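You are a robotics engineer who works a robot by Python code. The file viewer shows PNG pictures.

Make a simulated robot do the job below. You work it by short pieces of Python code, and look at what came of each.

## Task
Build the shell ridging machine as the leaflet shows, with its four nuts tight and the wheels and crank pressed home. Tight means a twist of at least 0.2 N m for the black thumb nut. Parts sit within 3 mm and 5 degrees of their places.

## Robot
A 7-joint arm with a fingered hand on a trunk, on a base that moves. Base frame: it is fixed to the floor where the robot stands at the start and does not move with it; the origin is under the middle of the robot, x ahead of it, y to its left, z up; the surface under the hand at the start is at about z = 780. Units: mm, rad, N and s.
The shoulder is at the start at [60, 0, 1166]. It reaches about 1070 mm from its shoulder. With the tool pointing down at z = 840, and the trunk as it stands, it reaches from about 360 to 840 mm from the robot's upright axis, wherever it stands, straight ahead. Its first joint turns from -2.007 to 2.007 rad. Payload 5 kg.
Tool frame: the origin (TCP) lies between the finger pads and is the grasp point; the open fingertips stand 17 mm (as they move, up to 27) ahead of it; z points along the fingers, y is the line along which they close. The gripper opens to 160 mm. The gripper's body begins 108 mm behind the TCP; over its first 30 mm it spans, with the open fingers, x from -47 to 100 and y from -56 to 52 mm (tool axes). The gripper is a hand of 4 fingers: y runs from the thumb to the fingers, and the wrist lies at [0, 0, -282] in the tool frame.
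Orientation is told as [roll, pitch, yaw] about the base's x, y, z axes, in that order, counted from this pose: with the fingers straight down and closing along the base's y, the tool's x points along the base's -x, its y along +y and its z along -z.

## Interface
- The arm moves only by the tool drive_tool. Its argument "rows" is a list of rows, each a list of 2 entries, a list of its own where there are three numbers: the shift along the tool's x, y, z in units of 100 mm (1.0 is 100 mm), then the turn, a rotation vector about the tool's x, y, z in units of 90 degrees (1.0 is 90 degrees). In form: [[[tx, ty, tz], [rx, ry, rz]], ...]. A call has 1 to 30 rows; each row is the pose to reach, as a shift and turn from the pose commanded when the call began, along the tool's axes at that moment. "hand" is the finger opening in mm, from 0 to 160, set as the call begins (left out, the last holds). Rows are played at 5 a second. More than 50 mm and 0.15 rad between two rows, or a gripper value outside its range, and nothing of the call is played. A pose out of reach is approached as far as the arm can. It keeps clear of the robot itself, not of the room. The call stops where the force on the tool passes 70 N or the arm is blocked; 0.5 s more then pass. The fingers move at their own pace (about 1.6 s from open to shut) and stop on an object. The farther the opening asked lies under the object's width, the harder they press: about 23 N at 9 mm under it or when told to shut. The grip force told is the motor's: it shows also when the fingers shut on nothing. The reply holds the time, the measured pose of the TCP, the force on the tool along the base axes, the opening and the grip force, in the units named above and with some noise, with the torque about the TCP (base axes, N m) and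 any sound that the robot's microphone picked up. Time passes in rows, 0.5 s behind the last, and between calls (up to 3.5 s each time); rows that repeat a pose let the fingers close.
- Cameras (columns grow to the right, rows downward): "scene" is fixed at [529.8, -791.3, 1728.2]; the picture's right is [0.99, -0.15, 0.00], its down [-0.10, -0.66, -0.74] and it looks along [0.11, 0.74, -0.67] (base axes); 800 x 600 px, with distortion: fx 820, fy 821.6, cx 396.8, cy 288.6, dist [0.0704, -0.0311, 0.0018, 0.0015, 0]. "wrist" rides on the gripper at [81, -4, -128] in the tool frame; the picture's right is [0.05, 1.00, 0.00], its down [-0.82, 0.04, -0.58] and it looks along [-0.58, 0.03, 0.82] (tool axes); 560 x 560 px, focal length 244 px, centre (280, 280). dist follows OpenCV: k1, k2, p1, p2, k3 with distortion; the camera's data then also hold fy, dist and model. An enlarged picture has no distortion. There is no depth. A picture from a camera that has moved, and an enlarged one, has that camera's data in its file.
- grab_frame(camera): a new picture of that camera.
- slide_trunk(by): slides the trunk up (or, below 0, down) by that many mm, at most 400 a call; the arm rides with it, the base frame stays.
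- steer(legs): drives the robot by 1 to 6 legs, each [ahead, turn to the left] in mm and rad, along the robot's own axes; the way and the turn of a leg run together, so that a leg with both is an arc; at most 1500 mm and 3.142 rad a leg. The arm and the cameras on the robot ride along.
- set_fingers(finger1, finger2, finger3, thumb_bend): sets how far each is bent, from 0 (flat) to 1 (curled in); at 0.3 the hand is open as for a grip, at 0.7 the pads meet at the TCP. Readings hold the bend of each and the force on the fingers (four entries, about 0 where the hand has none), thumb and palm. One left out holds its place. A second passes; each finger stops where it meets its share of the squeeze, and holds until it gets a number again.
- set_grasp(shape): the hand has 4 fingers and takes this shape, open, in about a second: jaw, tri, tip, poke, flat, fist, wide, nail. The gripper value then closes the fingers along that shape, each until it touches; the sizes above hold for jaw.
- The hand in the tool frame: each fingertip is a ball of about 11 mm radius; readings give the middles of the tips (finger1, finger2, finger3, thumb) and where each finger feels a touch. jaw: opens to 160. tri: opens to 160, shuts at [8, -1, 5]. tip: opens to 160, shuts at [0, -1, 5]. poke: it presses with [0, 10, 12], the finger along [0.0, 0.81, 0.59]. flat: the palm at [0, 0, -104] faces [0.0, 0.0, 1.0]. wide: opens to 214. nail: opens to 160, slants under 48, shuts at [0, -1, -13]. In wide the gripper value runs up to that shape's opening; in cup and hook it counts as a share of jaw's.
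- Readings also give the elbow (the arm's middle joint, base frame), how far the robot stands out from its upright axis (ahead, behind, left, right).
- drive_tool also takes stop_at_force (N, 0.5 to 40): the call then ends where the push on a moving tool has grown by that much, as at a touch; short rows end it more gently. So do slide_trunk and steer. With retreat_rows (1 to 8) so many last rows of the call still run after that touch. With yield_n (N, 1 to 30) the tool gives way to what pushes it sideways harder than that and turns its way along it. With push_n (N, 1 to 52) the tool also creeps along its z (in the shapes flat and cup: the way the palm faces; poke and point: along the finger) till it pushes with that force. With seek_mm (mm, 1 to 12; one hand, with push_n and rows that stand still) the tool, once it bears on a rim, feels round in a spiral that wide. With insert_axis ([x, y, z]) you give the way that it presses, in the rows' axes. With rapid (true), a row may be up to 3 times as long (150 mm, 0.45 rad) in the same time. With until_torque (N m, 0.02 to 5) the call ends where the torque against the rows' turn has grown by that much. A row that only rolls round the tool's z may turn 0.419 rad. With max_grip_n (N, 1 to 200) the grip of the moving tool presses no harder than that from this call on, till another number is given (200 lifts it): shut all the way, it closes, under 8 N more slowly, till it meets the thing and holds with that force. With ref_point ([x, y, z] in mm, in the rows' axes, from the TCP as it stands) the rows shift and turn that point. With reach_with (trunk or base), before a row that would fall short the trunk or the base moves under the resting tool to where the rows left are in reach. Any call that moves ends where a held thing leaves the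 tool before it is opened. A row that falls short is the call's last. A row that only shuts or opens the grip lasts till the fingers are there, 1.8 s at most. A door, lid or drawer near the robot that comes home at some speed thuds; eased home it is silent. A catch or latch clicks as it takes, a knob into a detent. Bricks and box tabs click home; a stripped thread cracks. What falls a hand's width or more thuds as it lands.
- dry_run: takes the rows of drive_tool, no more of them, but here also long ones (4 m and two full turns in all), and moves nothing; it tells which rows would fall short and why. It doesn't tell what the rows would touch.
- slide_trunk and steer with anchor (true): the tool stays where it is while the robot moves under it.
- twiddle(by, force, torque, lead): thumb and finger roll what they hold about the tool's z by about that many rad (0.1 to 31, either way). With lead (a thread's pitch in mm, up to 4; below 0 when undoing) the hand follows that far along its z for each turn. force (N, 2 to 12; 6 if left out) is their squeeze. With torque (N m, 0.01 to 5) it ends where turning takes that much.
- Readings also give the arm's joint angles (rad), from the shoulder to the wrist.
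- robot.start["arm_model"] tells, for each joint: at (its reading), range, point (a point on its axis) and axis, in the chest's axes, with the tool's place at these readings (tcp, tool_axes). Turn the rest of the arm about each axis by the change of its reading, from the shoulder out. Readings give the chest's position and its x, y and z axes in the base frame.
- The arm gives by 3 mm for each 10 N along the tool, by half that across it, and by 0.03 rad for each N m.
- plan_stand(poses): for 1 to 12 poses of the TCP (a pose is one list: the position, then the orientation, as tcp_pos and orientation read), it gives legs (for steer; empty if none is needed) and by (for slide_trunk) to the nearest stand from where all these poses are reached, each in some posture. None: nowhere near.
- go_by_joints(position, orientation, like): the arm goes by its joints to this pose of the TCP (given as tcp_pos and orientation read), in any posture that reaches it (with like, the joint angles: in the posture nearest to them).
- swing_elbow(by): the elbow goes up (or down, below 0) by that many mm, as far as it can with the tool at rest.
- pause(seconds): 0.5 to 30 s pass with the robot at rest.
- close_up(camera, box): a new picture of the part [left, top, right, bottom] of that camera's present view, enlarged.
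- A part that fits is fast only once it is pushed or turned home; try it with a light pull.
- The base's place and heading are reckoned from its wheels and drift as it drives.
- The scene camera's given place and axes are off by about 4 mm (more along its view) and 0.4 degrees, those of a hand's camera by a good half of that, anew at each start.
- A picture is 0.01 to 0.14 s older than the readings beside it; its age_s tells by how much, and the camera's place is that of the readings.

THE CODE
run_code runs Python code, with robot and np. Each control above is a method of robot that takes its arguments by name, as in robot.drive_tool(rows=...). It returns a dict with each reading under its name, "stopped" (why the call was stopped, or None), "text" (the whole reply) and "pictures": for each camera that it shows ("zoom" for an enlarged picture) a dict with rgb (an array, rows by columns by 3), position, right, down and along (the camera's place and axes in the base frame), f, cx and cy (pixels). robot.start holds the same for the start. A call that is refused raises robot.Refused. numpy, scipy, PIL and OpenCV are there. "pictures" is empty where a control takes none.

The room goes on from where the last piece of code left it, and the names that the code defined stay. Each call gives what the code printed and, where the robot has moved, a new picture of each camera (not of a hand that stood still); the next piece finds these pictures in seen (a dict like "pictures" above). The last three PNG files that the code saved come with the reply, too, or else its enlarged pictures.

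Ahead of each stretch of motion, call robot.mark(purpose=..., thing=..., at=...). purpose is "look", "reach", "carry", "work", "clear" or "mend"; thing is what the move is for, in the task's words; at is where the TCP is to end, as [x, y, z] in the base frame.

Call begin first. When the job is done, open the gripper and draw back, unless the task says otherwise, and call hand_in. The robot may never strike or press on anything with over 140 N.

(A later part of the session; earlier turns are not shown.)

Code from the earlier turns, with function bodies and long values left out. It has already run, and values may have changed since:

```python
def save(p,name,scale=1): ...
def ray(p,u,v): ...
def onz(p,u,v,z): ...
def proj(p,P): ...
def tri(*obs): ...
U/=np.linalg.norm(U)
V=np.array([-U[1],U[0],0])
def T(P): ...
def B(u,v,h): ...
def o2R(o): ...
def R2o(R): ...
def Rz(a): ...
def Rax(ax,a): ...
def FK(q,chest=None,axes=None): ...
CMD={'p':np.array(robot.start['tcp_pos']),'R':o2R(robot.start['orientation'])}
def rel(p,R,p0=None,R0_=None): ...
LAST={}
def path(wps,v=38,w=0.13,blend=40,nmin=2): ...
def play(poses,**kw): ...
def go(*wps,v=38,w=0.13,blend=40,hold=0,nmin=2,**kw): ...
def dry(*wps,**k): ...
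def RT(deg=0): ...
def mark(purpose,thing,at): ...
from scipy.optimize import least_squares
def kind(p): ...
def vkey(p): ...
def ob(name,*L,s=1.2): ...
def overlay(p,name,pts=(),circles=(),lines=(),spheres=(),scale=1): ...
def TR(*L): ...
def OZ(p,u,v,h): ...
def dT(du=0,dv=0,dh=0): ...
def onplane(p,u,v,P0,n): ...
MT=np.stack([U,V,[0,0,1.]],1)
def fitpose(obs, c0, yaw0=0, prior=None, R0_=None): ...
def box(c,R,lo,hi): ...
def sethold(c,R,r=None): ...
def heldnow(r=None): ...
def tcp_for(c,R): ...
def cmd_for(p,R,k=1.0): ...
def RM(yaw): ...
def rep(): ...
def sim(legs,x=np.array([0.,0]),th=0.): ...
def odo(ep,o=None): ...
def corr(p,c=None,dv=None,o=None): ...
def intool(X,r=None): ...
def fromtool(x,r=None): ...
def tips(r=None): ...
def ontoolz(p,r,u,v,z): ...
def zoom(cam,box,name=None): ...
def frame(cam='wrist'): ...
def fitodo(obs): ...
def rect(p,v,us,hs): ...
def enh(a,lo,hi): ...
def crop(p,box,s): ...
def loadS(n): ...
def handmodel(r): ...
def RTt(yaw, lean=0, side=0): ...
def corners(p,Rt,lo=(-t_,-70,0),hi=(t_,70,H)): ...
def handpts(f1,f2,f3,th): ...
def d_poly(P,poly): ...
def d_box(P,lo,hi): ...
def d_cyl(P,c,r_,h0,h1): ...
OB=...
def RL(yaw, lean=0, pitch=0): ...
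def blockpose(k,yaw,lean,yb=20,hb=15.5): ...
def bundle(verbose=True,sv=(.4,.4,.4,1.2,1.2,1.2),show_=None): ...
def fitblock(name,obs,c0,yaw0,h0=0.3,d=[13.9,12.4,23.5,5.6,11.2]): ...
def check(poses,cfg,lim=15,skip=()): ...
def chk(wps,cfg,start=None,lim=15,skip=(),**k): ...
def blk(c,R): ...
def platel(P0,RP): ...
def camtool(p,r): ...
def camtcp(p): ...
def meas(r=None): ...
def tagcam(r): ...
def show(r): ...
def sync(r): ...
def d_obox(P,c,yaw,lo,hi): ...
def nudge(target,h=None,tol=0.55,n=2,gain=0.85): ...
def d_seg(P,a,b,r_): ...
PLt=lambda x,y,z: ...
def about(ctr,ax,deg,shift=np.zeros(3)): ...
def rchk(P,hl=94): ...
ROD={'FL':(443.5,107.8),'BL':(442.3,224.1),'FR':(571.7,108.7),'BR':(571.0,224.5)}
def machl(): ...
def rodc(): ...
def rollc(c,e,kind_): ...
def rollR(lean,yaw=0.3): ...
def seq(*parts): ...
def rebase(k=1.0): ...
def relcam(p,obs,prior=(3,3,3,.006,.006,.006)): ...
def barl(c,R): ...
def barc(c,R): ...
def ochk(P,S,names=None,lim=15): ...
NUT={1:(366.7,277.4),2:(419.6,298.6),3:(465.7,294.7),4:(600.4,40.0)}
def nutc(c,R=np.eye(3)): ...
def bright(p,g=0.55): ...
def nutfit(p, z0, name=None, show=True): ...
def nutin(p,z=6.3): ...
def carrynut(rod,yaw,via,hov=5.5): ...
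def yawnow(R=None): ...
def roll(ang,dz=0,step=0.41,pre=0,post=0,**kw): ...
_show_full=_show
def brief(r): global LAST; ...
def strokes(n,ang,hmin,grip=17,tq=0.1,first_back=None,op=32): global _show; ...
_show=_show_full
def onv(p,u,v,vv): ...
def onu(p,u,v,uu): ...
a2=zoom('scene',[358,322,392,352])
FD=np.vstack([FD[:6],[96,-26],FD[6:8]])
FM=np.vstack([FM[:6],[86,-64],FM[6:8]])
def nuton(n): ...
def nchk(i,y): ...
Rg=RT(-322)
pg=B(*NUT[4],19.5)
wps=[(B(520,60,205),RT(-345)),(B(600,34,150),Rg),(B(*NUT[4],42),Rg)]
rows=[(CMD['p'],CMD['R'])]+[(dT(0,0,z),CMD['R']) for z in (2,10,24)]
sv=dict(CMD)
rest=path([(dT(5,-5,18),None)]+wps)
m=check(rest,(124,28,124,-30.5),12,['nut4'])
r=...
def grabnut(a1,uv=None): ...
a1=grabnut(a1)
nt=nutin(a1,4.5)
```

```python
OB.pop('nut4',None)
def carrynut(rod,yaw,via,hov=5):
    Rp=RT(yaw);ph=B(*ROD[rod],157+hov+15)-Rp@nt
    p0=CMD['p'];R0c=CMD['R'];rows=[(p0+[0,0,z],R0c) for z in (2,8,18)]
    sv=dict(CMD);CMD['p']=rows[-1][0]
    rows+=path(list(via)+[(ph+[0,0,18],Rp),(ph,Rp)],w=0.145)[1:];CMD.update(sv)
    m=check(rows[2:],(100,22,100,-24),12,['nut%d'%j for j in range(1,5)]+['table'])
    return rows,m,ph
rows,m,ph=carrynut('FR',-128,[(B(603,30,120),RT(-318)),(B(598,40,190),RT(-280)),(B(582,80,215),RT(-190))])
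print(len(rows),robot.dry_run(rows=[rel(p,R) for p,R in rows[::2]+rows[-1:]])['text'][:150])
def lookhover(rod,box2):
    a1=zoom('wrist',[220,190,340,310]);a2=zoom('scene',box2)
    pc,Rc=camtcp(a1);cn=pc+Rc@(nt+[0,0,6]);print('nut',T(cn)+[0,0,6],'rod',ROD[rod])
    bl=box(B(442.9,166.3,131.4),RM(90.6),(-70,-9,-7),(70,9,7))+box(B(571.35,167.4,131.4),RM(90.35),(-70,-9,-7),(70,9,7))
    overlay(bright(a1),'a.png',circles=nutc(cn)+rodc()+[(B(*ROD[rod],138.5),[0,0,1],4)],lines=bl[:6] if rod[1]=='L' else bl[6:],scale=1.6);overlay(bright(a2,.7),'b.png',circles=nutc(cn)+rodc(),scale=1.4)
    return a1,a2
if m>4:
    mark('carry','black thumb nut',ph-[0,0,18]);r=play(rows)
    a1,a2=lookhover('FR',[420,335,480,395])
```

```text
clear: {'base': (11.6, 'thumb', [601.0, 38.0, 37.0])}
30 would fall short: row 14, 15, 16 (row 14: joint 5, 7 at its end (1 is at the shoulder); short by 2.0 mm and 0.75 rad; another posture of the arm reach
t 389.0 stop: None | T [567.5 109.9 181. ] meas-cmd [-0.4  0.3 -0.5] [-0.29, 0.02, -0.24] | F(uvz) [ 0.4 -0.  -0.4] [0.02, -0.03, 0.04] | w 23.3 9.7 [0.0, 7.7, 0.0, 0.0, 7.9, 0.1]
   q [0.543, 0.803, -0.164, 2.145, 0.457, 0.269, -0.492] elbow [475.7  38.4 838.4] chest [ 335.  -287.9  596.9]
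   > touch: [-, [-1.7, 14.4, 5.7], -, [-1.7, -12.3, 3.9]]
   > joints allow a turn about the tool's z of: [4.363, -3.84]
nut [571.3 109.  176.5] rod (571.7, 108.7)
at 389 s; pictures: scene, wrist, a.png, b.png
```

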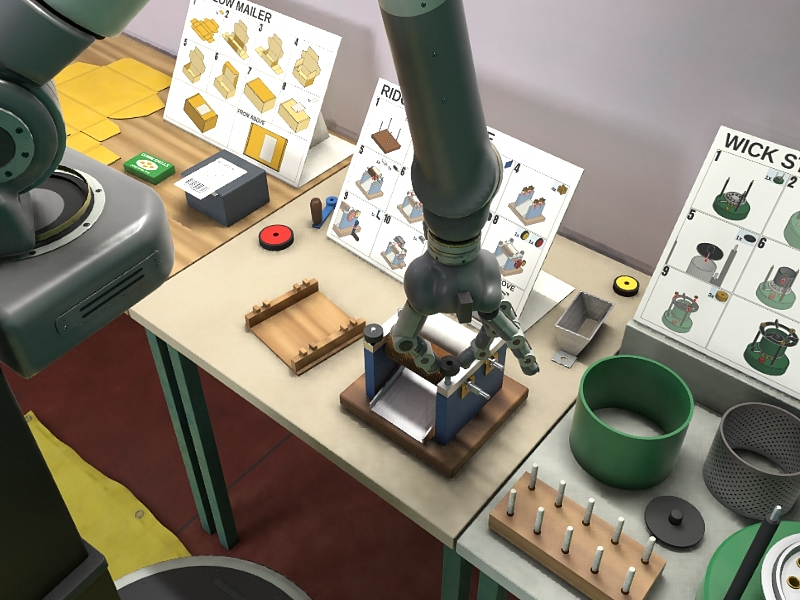

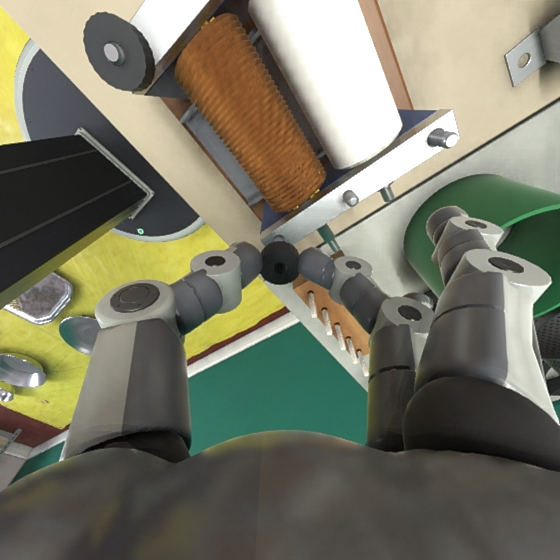

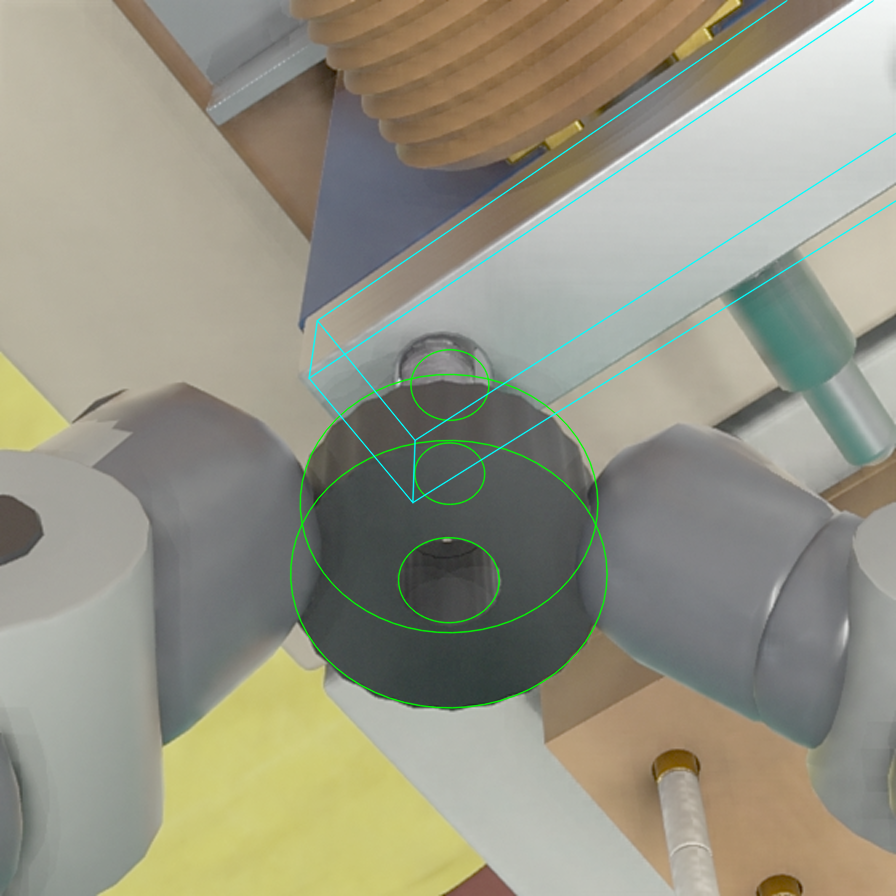

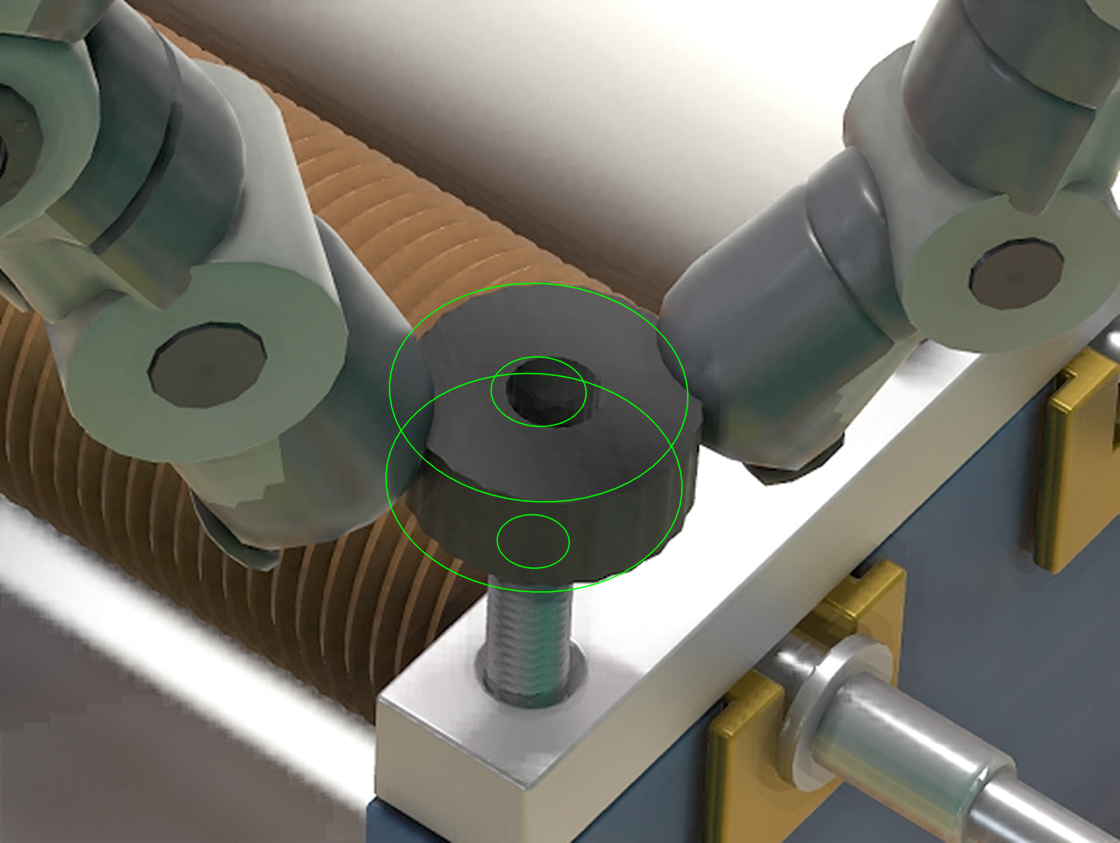

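```python
def solved(a1,a2,wobs,sobs,prior=(2,2,1.5)):
    # wobs: (world point, u, v) in the hand camera; sobs: (tool point, u, v) in the scene camera. Returns the hand's true offset from its reading.
    pc,Rc=camtcp(a1);cw_=corr(a1);cs_=corr(a2)
    f=lambda d:np.r_[np.ravel([proj(cw_,P-MT@d)-[u,v] for P,u,v in wobs]),np.ravel([proj(cs_,pc+Rc@np.array(x,float)+MT@d)-[u,v] for x,u,v in sobs]),d/np.array(prior)]
    s=least_squares(f,np.zeros(3));print('hand offset',s.x,'res',f(s.x)[:-3]);return pc+MT@s.x,Rc
pt,Rc=solved(a1,a2,[(B(*ROD['FR'],138.5),445/1.6,369/1.6)],[(nt,553/1.4,393/1.4)])
top=T(pt+Rc@nt);print(top)
def slidenut(rod,top):
    d=np.array(ROD[rod])-top[:2];p0=CMD['p']+d[0]*U+d[1]*V;tot=top[2]-155.5
    zs=[0.5,2.5,4.5,6.5]+list(np.linspace(9,tot-3,5))+[tot-1.5,tot]
    r=play([(p0-[0,0,z],CMD['R']) for z in zs],stop_at_force=4);print('moved',d);return r
if np.abs(np.array(ROD['FR'])-top[:2]).max()<3.5:
    r=slidenut('FR',top);a1,a2=lookhover('FR',[420,345,480,405])
```

```text
hand offset [ 1.6 -0.2  0.9] res [-1.9 -0.4 -1.5  0.2]
[572.8 108.8 177.4]
t 391.5 stop: None | T [567.6 108.9 161.5] meas-cmd [ 0.8 -0.6  1.9] [-0.19, -0.0, -0.08] | F(uvz) [0.2 0.6 2.5] [-0.03, -0.02, 0.01] | w 23.5 9.8 [0.1, 8.8, 0.1, 0.0, 8.4, 0.0]
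   q [0.569, 0.85, -0.134, 2.128, 0.475, 0.225, -0.492] elbow [488.9  47.5 819. ] chest [ 335.2 -288.1  597. ]
   > touch: [-, [-1.7, 14.0, 6.7], -, [-2.2, -12.6, 3.6]]
   > joints allow a turn about the tool's z of: [4.363, -4.014]
moved [-1.1 -0.1]
nut [571.4 108.  157. ] rod (571.7, 108.7)
at 392 s; pictures: scene, wrist, a.png, b.png
```

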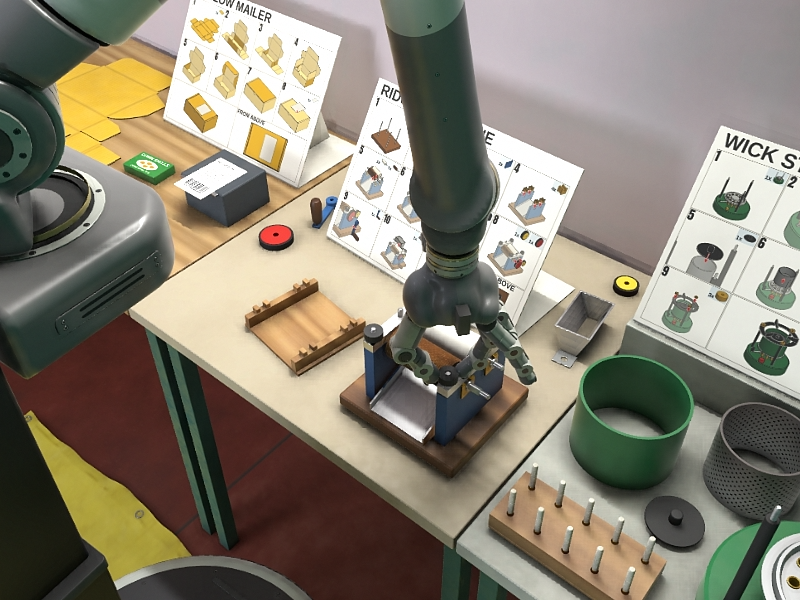

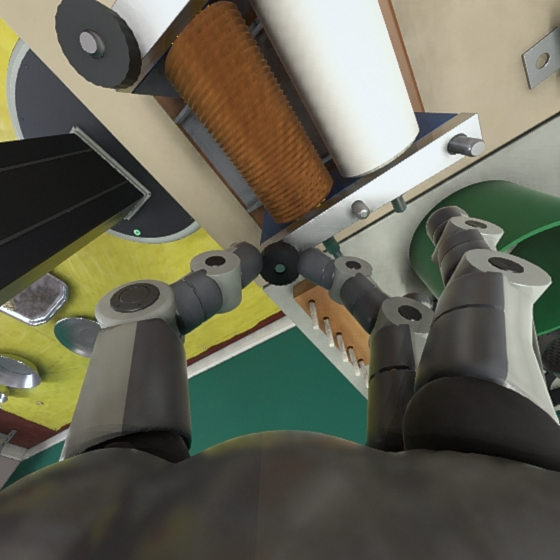

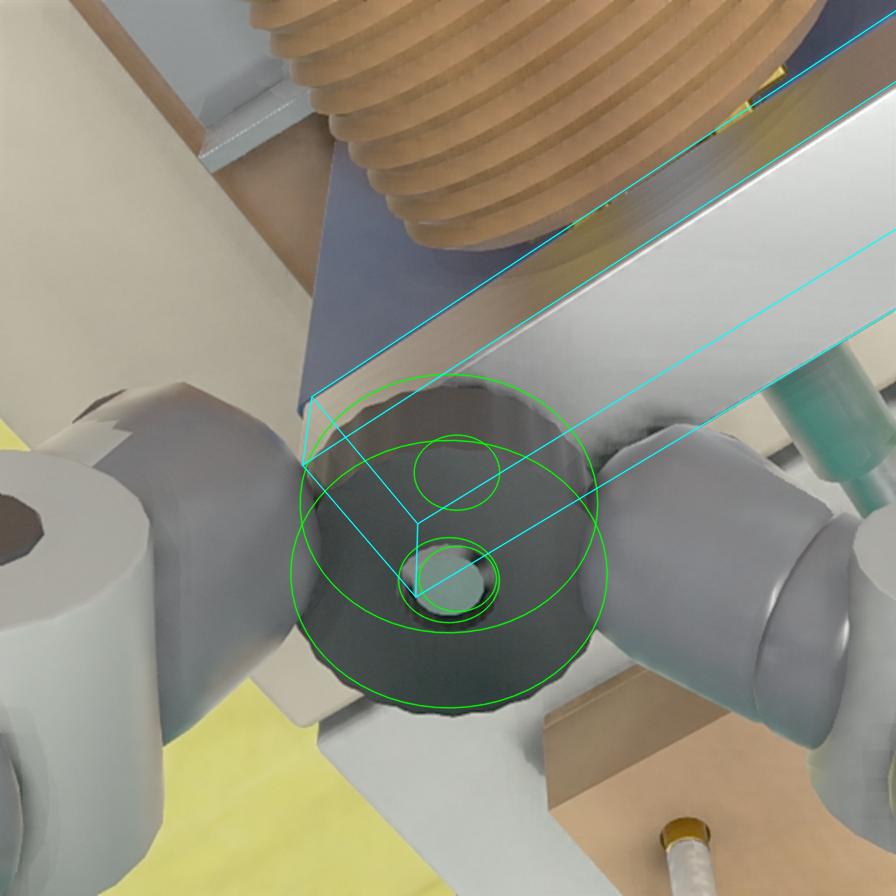

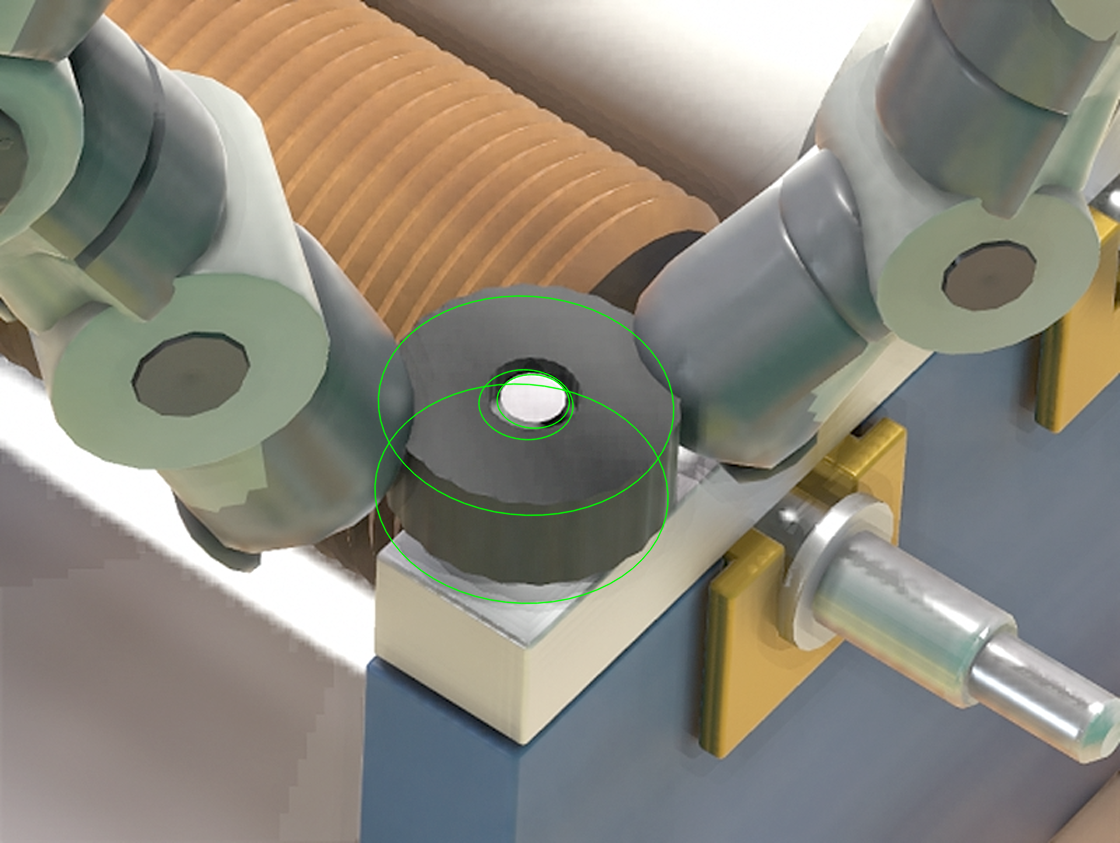

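```python
def rollabout(ctr,ang,dz=0,step=0.41,pre=0,shift=np.zeros(3),**kw):
    n=int(np.ceil(abs(ang)/step+0.8));wt=np.ones(n);wt[0]=wt[-1]=0.6;f=np.cumsum(wt)/wt.sum()
    p0,R0c=CMD['p'],CMD['R'];c=p0+R0c@np.array([ctr[0],ctr[1],0])
    P=[(p0,R0c)]*pre+[(c-R0c@Rax([0,0,1],ang*t)@np.array([ctr[0],ctr[1],0])+R0c[:,2]*dz*t+shift*t,R0c@Rax([0,0,1],ang*t)) for t in f]
    return play(P,**kw)
def firststroke(ang,hmin):
    global _show
    ctr=nt[:2]-[-0.7,0]
    _show=brief
    try: r=rollabout(ctr,ang,0.4,until_torque=0.12)
    except robot.Refused as e: print('refused',str(e)[:120]);r=rollabout(ctr,ang,0.4,step=0.145,until_torque=0.12)
    print('first',r['time_s'],r['stopped'],MT.T@np.array(r['force']),r['ft_torque'],r['joint angles'][6],r.get('touch'))
    if not r['stopped']:
        sh=CMD['R']@np.array([ctr[0],ctr[1],0]);p0=CMD['p'];R0c=CMD['R']
        n=int(np.ceil(ang/0.41+0.8));wt=np.ones(n);wt[0]=wt[-1]=0.6;f=np.cumsum(wt)/wt.sum()
        P=[(p0+sh,R0c)]+[(p0+sh,R0c@Rax([0,0,1],-ang*t)) for t in f]
        r=play(P,hand=32,max_grip_n=200)
    _show=_show_full;return r
mark('work','black thumb nut',B(*ROD['FR'],159))
r=firststroke(3.3,156.3)
a1=zoom('wrist',[220,190,340,310]);a2=zoom('scene',[420,345,480,405])
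save(bright(a1),'a.png',1.6);overlay(bright(a2,.7),'b.png',circles=nutc(B(*ROD['FR'],151.6))+rodc(),scale=1.4);print(T(CMD['p']),T(meas()[0]))
```

```text
first 393.8 None [ 2.5 -1.4  3.8] [-0.03, 0.02, 0.03] 1.976 [None, [-1.6, 13.6, 5.4], None, [-2.6, -11.2, 4.4]]
[570.  109.  159.2] [570.1 109.6 160.5]
at 396 s; pictures: scene, wrist, a.png, b.png
```

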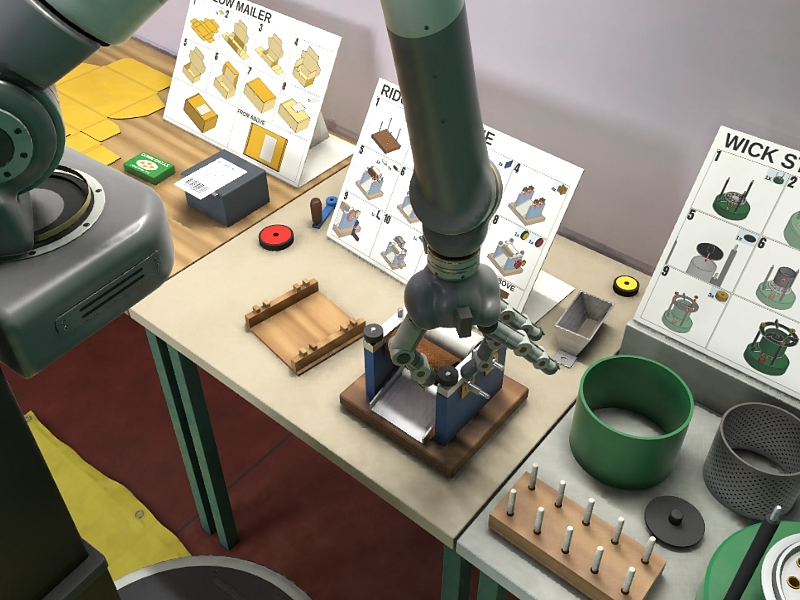

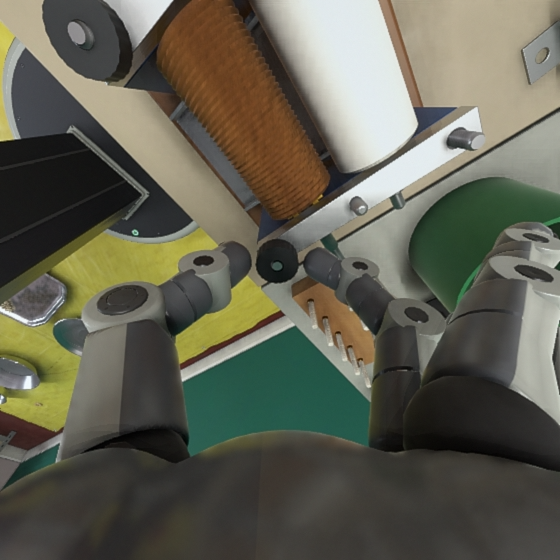

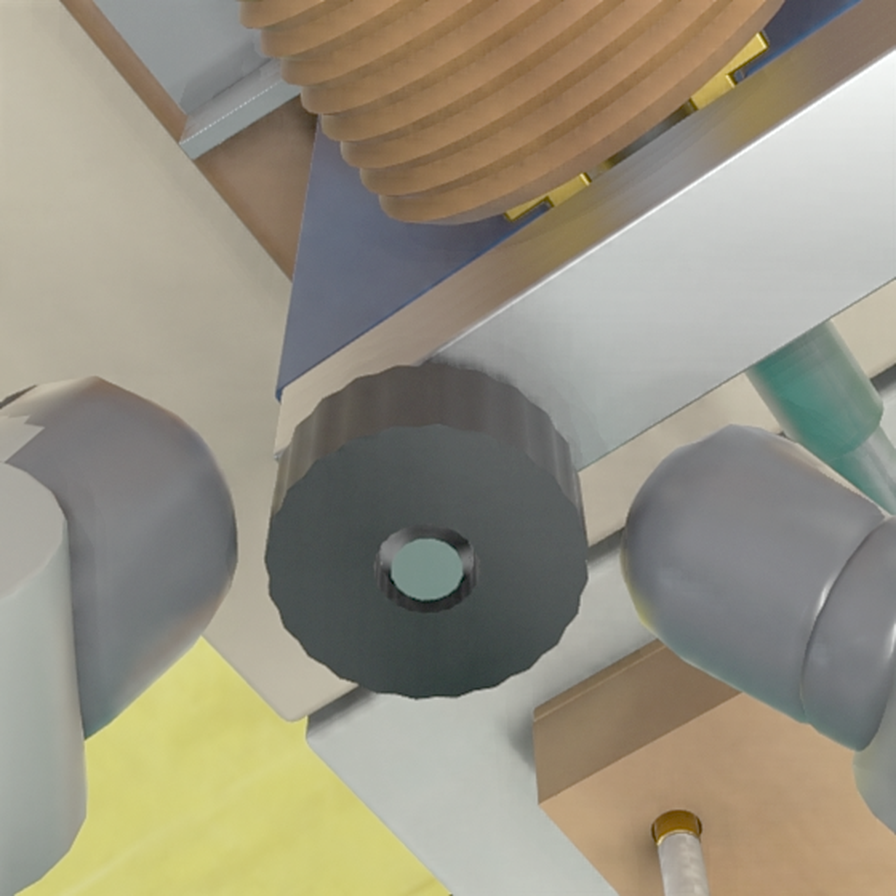

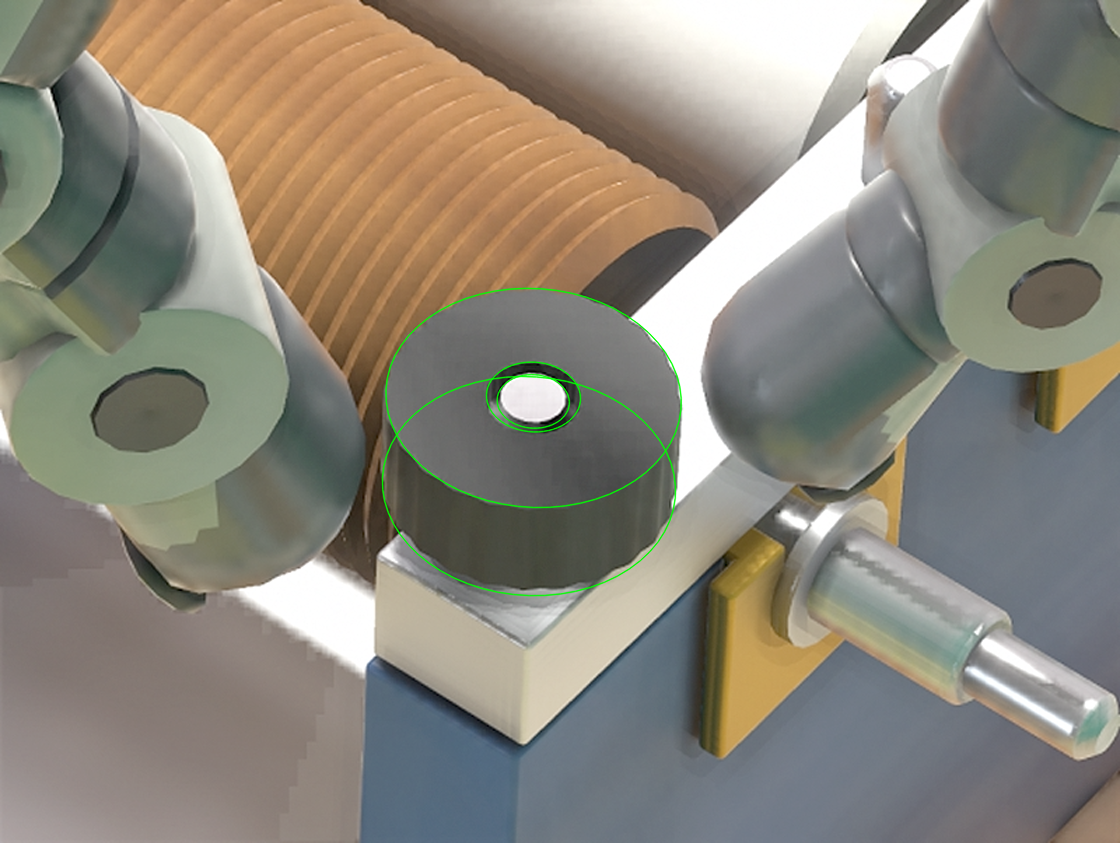

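```python
def finaltwist(target=0.32,maxang=0.45):
    r=LAST;t0=r['ft_torque'][2];print('holding',t0,'J7',r['joint angles'][6])
    if t0>=target-0.02: return r
    r=roll(maxang,0,step=0.04,pre=1,hand=13,until_torque=round(max(0.05,target-t0),2));print('final',r['ft_torque'],r['gripper_force'],yawnow(),r.get('sound'))
    return r
CMD_=CMD['p']+CMD['R']@np.array([-0.9,-0.1,0])
_show=brief;r=play([(CMD_,CMD['R'])],hand=17,max_grip_n=200);_show=_show_full
r=strokes(8,3.3,157.0,first_back=0)
a2=zoom('scene',[420,345,480,405]);overlay(bright(a2,.7),'b.png',circles=nutc(B(*ROD['FR'],147.6))+rodc(),scale=1.4);print(yawnow())
```

```text
0 t 399.9 h 158.5 w 22.8 g 15.6 F [ 0.1 -0.3 -0.3] Fb 0 tz 0.01 touch [[-1.2, 13.3, 7.0], [1.3, -12.7, 3.8]] J7 1.981 None 
1 t 405.1 h 157.9 w 23.4 g 16.8 F [-2.2  1.5 -0.8] Fb [ 0.6 -0.1  0.6] tz 0.01 touch [[1.0, 13.5, 5.6], [-2.0, -12.4, 3.4]] J7 1.99 None 
2 t 410.5 h 157.2 w 21.9 g 5.8 F [ 0.4 -1.   0.2] Fb [-0.4  0.2 -0.3] tz 0.02 touch [[-0.2, 13.2, 6.2], [-0.1, -13.8, 4.2]] J7 1.967 None 
3 t 415.5 h 157.3 w 20.3 g 17.5 F [-9.2 -7.8 -0.1] Fb [ 0.8 -0.7  0.4] tz -0.07 touch [[3.2, 10.7, 5.5], [5.2, -10.6, 1.8]] J7 0.833 stopped in row 8: the torque grew by the amount asked; the commanded pose is now the measured one 
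-247.0115954264632
at 415 s; pictures: scene, wrist, b.png
```

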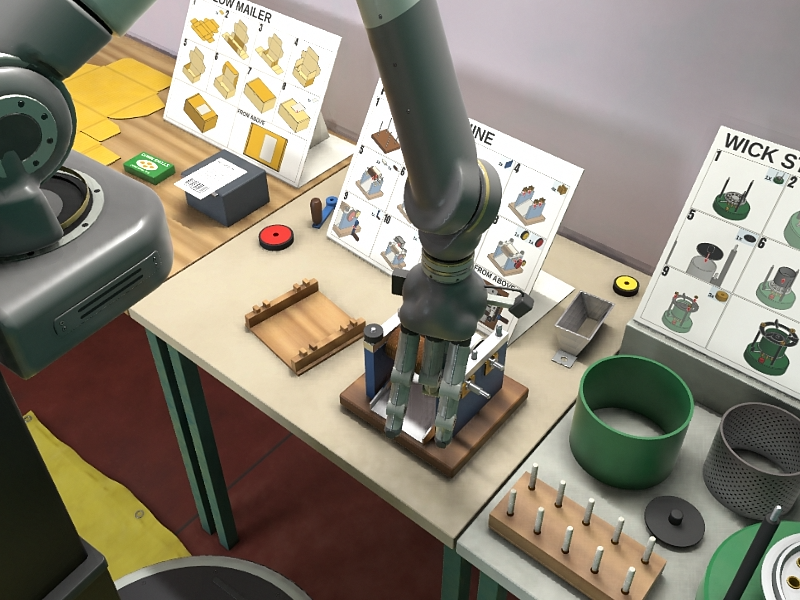

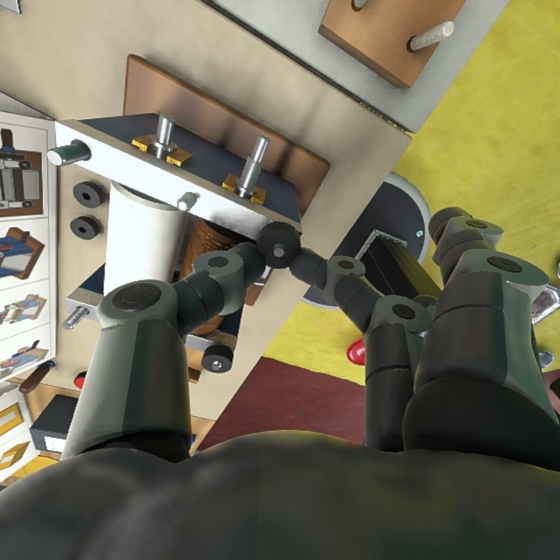

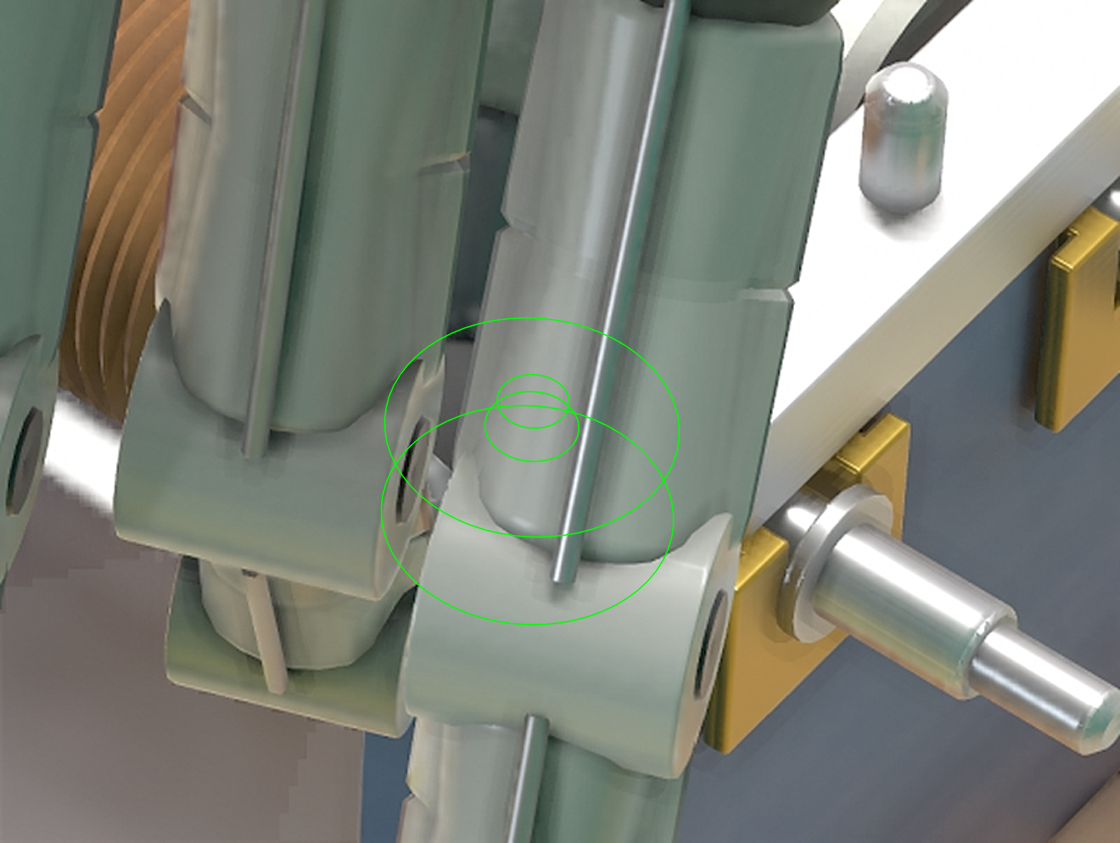

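```python
print(T(CMD['p']),T(meas()[0]),LAST['fingertips'],LAST['finger forces'],LAST['joint angles'],LAST['ft_torque'])
a1=zoom('wrist',[190,180,340,330]);a2=zoom('scene',[350,265,520,430])
bl=box(B(442.9,166.3,131.4),RM(90.6),(-70,-9,-7),(70,9,7))+box(B(571.35,167.4,131.4),RM(90.35),(-70,-9,-7),(70,9,7))
overlay(bright(a1),'a.png',circles=rodc(),lines=bl,scale=1.8);overlay(a2,'b.png',circles=rodc(),lines=bl+box(B(507,166,24.5),RM(.55),(-104,-94,-24),(104,94,0)),scale=1.5)
```

```text
[560.5 104.9 157.3] [560.5 104.9 157.3] [[29.5, 94.9, 5.0], [0.3, 16.7, 5.3], [-30.3, 104.7, 1.0], [-0.2, -18.9, 3.1]] [0.1, 16.7, 0.0, 0.0, 11.8, 0.0] [0.161, 0.988, -0.576, 2.133, 1.208, 0.581, 0.833] [0.0, 0.07, -0.07]
at 415 s; pictures: a.png, b.png
```

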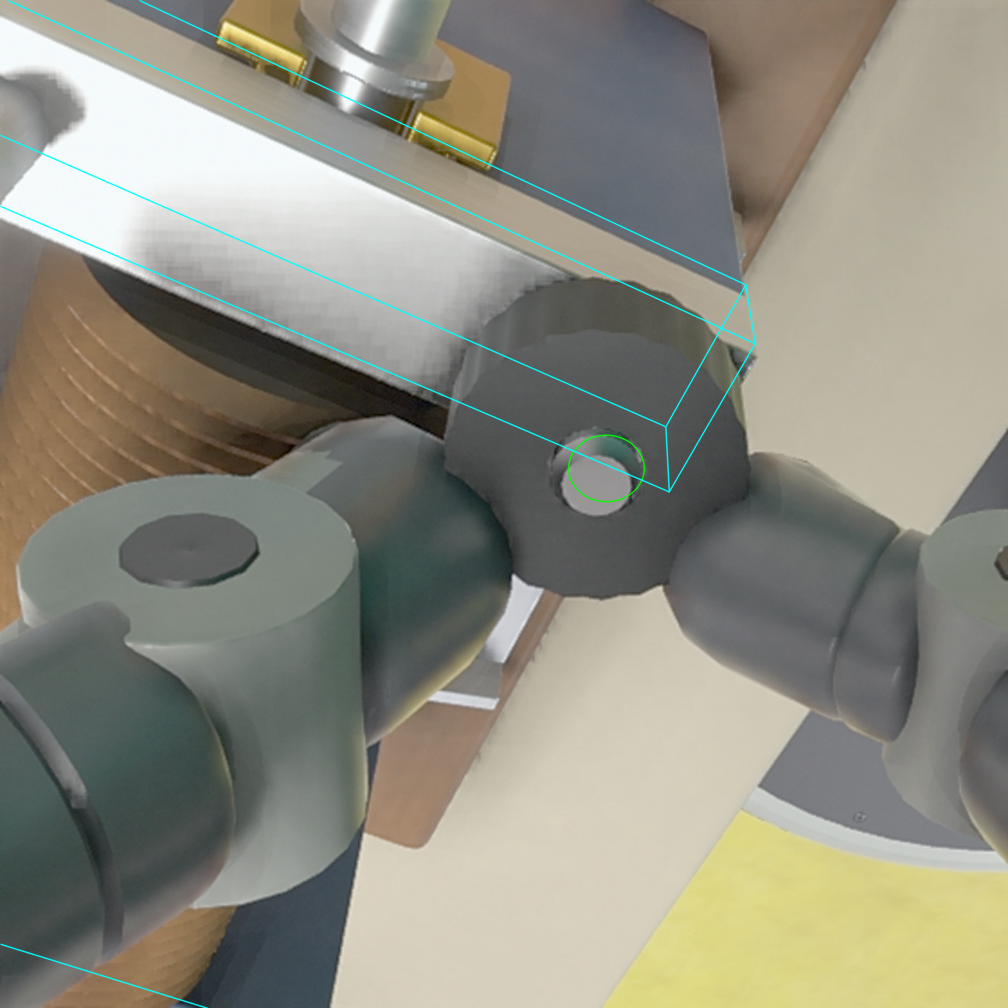

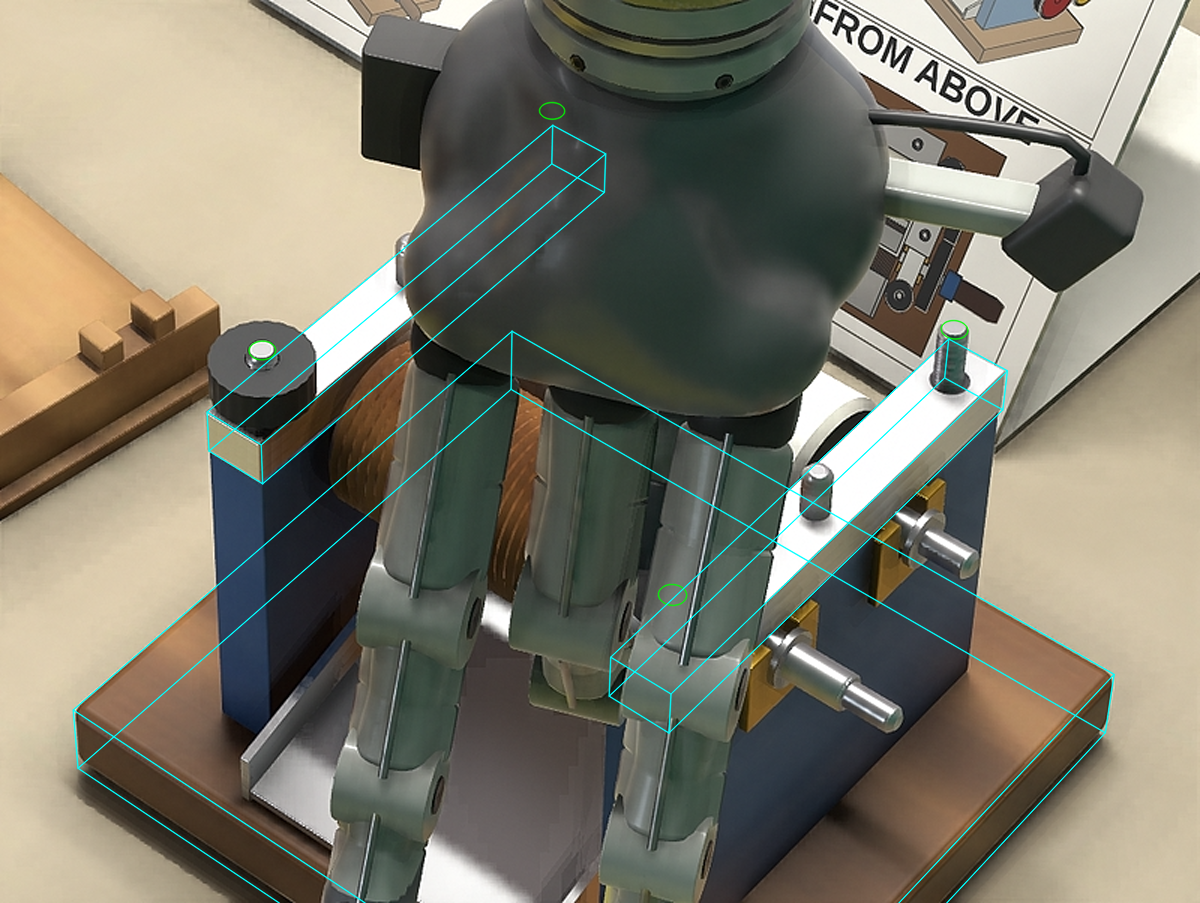

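```python
x=ontoolz(a1,a1,594/1.8,467/1.8,T(CMD['p'])[2]-155.2);print(x)
mark('mend','black thumb nut',B(*ROD['FR'],160.3))
R0c=RT(yawnow());p0=CMD['p'];pc_=p0+CMD['R']@np.array([x[0]+0.5,x[1],0])+[0,0,3]
r=play([(p0+[0,0,1],CMD['R']),(p0+[0,0,3],CMD['R']),((p0+[0,0,3]+pc_)/2,R0c),(pc_,R0c)],hand=32,max_grip_n=200)
r=roll(-np.radians(-128-yawnow()))
a1=zoom('wrist',[220,190,340,310]);a2=zoom('scene',[420,345,480,405])
save(bright(a1),'a.png',1.6);overlay(bright(a2,.7),'b.png',circles=nutc(B(*ROD['FR'],149.2))+rodc(),spheres=[(t,10.5) for t in tips()[[1,3]]],scale=1.4)
```

```text
[10.8 -0.1  2.1]
t 416.8 stop: None | T [576.  113.1 160.4] meas-cmd [5.1 3.7 0.3] [0.25, -0.19, 0.45] | F(uvz) [ 0.6  0.  -0.1] [0.01, -0.02, 0.03] | w 32.4 0.1 [0.1, 0.1, 0.1, 0.0, 0.0, 0.0]
   q [0.162, 0.988, -0.593, 2.11, 1.189, 0.579, 0.845] elbow [382.3 107.6 780.3] chest [ 335.5 -288.1  597. ]
   > joints allow a turn about the tool's z of: [2.269, -5.934]
t 418.5 stop: None | T [574.2 111.1 161.7] meas-cmd [3.3 1.7 1.6] [0.12, -0.33, 1.07] | F(uvz) [-3.9 -1.9  0. ] [-0.03, -0.03, 0.0] | w 32.6 0.1 [0.0, 0.0, 0.1, 0.0, 3.4, 0.0]
   q [0.543, 0.862, -0.175, 2.114, 0.606, 0.244, -0.651] elbow [481.6  53.2 819.8] chest [ 335.3 -288.3  597. ]
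   > touch: [-, -, -, [-0.3, -17.6, 5.2]]
   > joints allow a turn about the tool's z of: [4.363, -3.84]
at 418 s; pictures: scene, wrist, a.png, b.png
```

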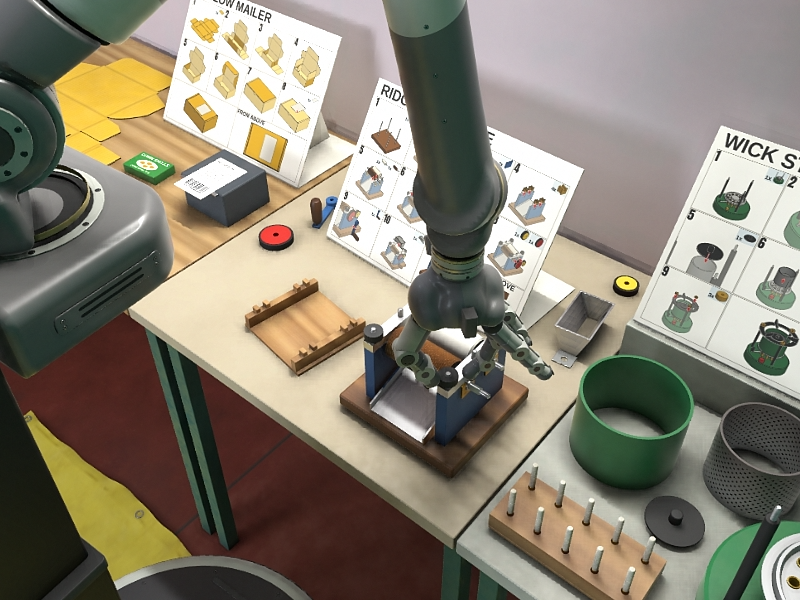

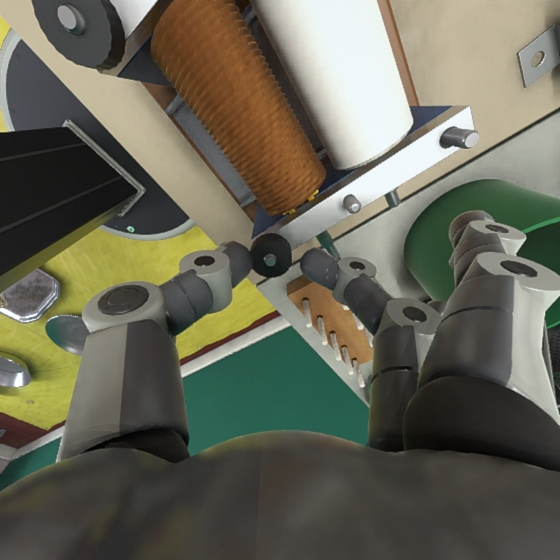

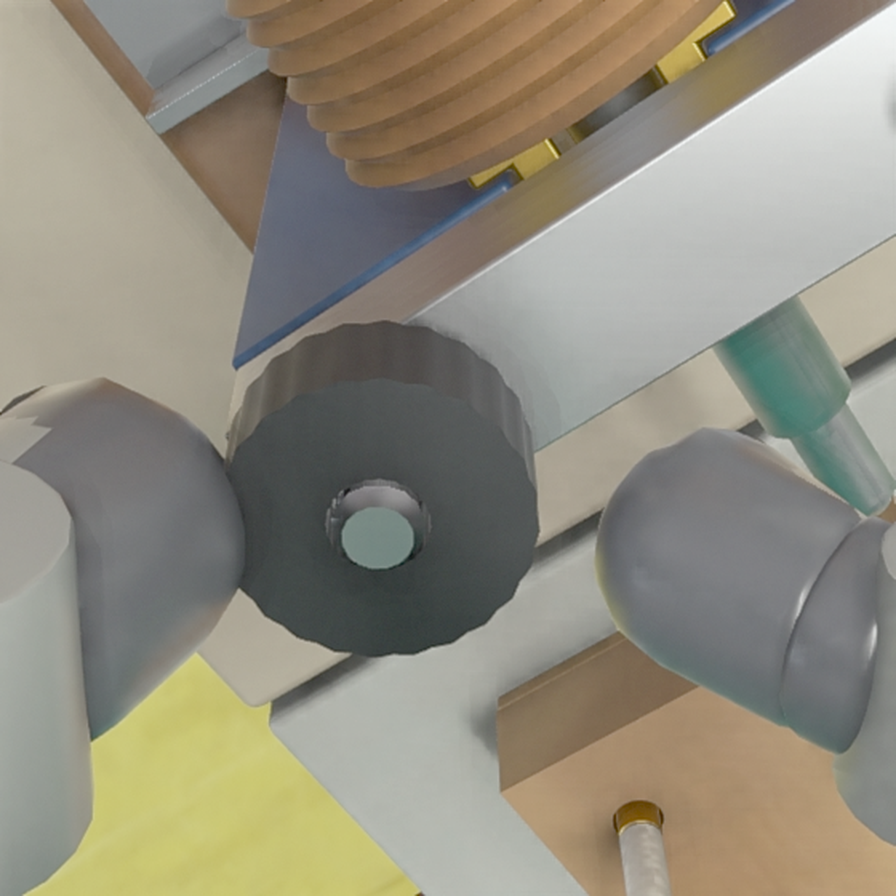

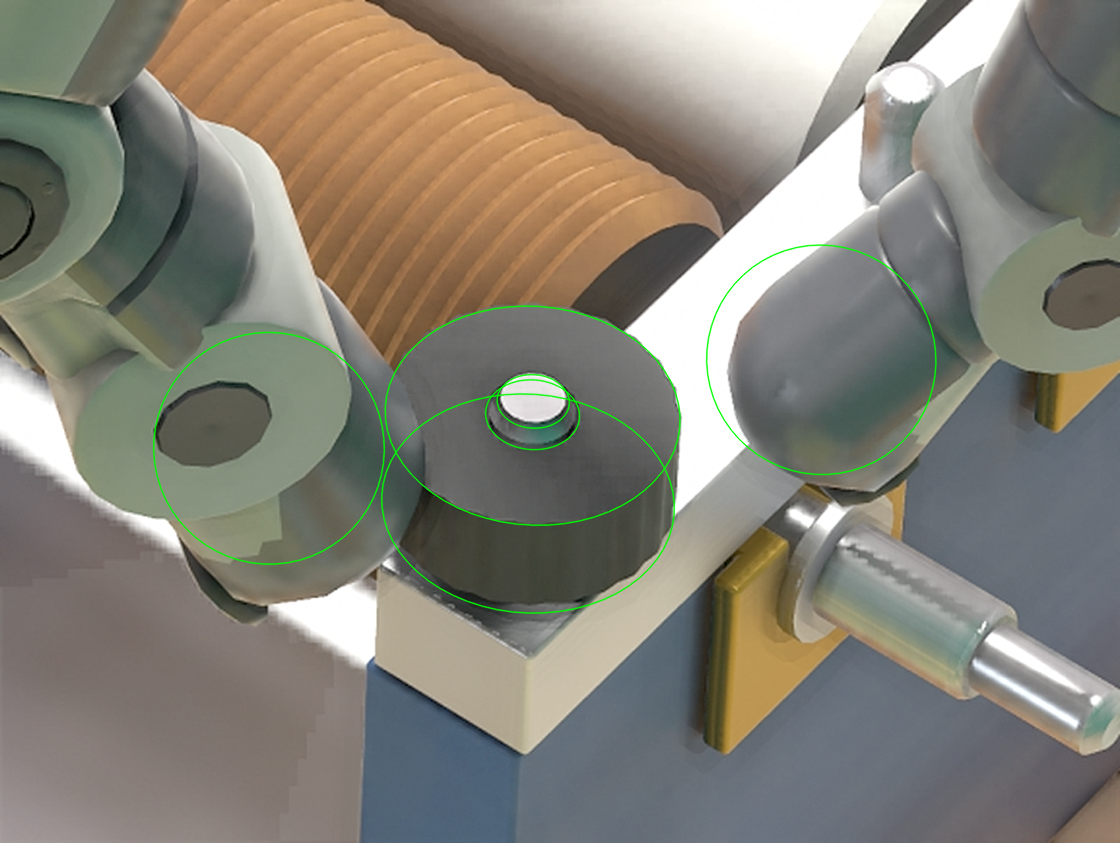

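```python
x=ontoolz(a1,a1,378/1.6,521/1.6,6.8);print(x)
pm,Rm=meas();d=Rm@np.array([x[0]+0.3,x[1],0])+(-1.8*U-1.5*V)-[0,0,1.3];print(MT.T@d)
p0=CMD['p']
r=play([(p0+d*0.5,CMD['R']),(p0+d,CMD['R'])])
a1=zoom('wrist',[220,190,340,310]);save(bright(a1),'a.png',1.6)
```

```text
[ 0.7 -4.6  6.8]
[-5.3 -4.6 -1.3]
t 419.4 stop: None | T [571.7 106.8 160.4] meas-cmd [6.1 2.  1.6] [0.16, -0.33, 0.8] | F(uvz) [-0.5 -0.2 -1. ] [0.02, -0.03, -0.02] | w 31.2 0.1 [0.1, 0.0, 0.1, 0.0, 0.6, 0.0]
   q [0.553, 0.86, -0.161, 2.131, 0.618, 0.218, -0.649] elbow [484.7  49.1 817.1] chest [ 335.5 -288.2  597. ]
   > touch: [-, -, -, [0.1, -11.4, 2.7]]
   > joints allow a turn about the tool's z of: [4.363, -4.014]
at 419 s; pictures: scene, wrist, a.png
```

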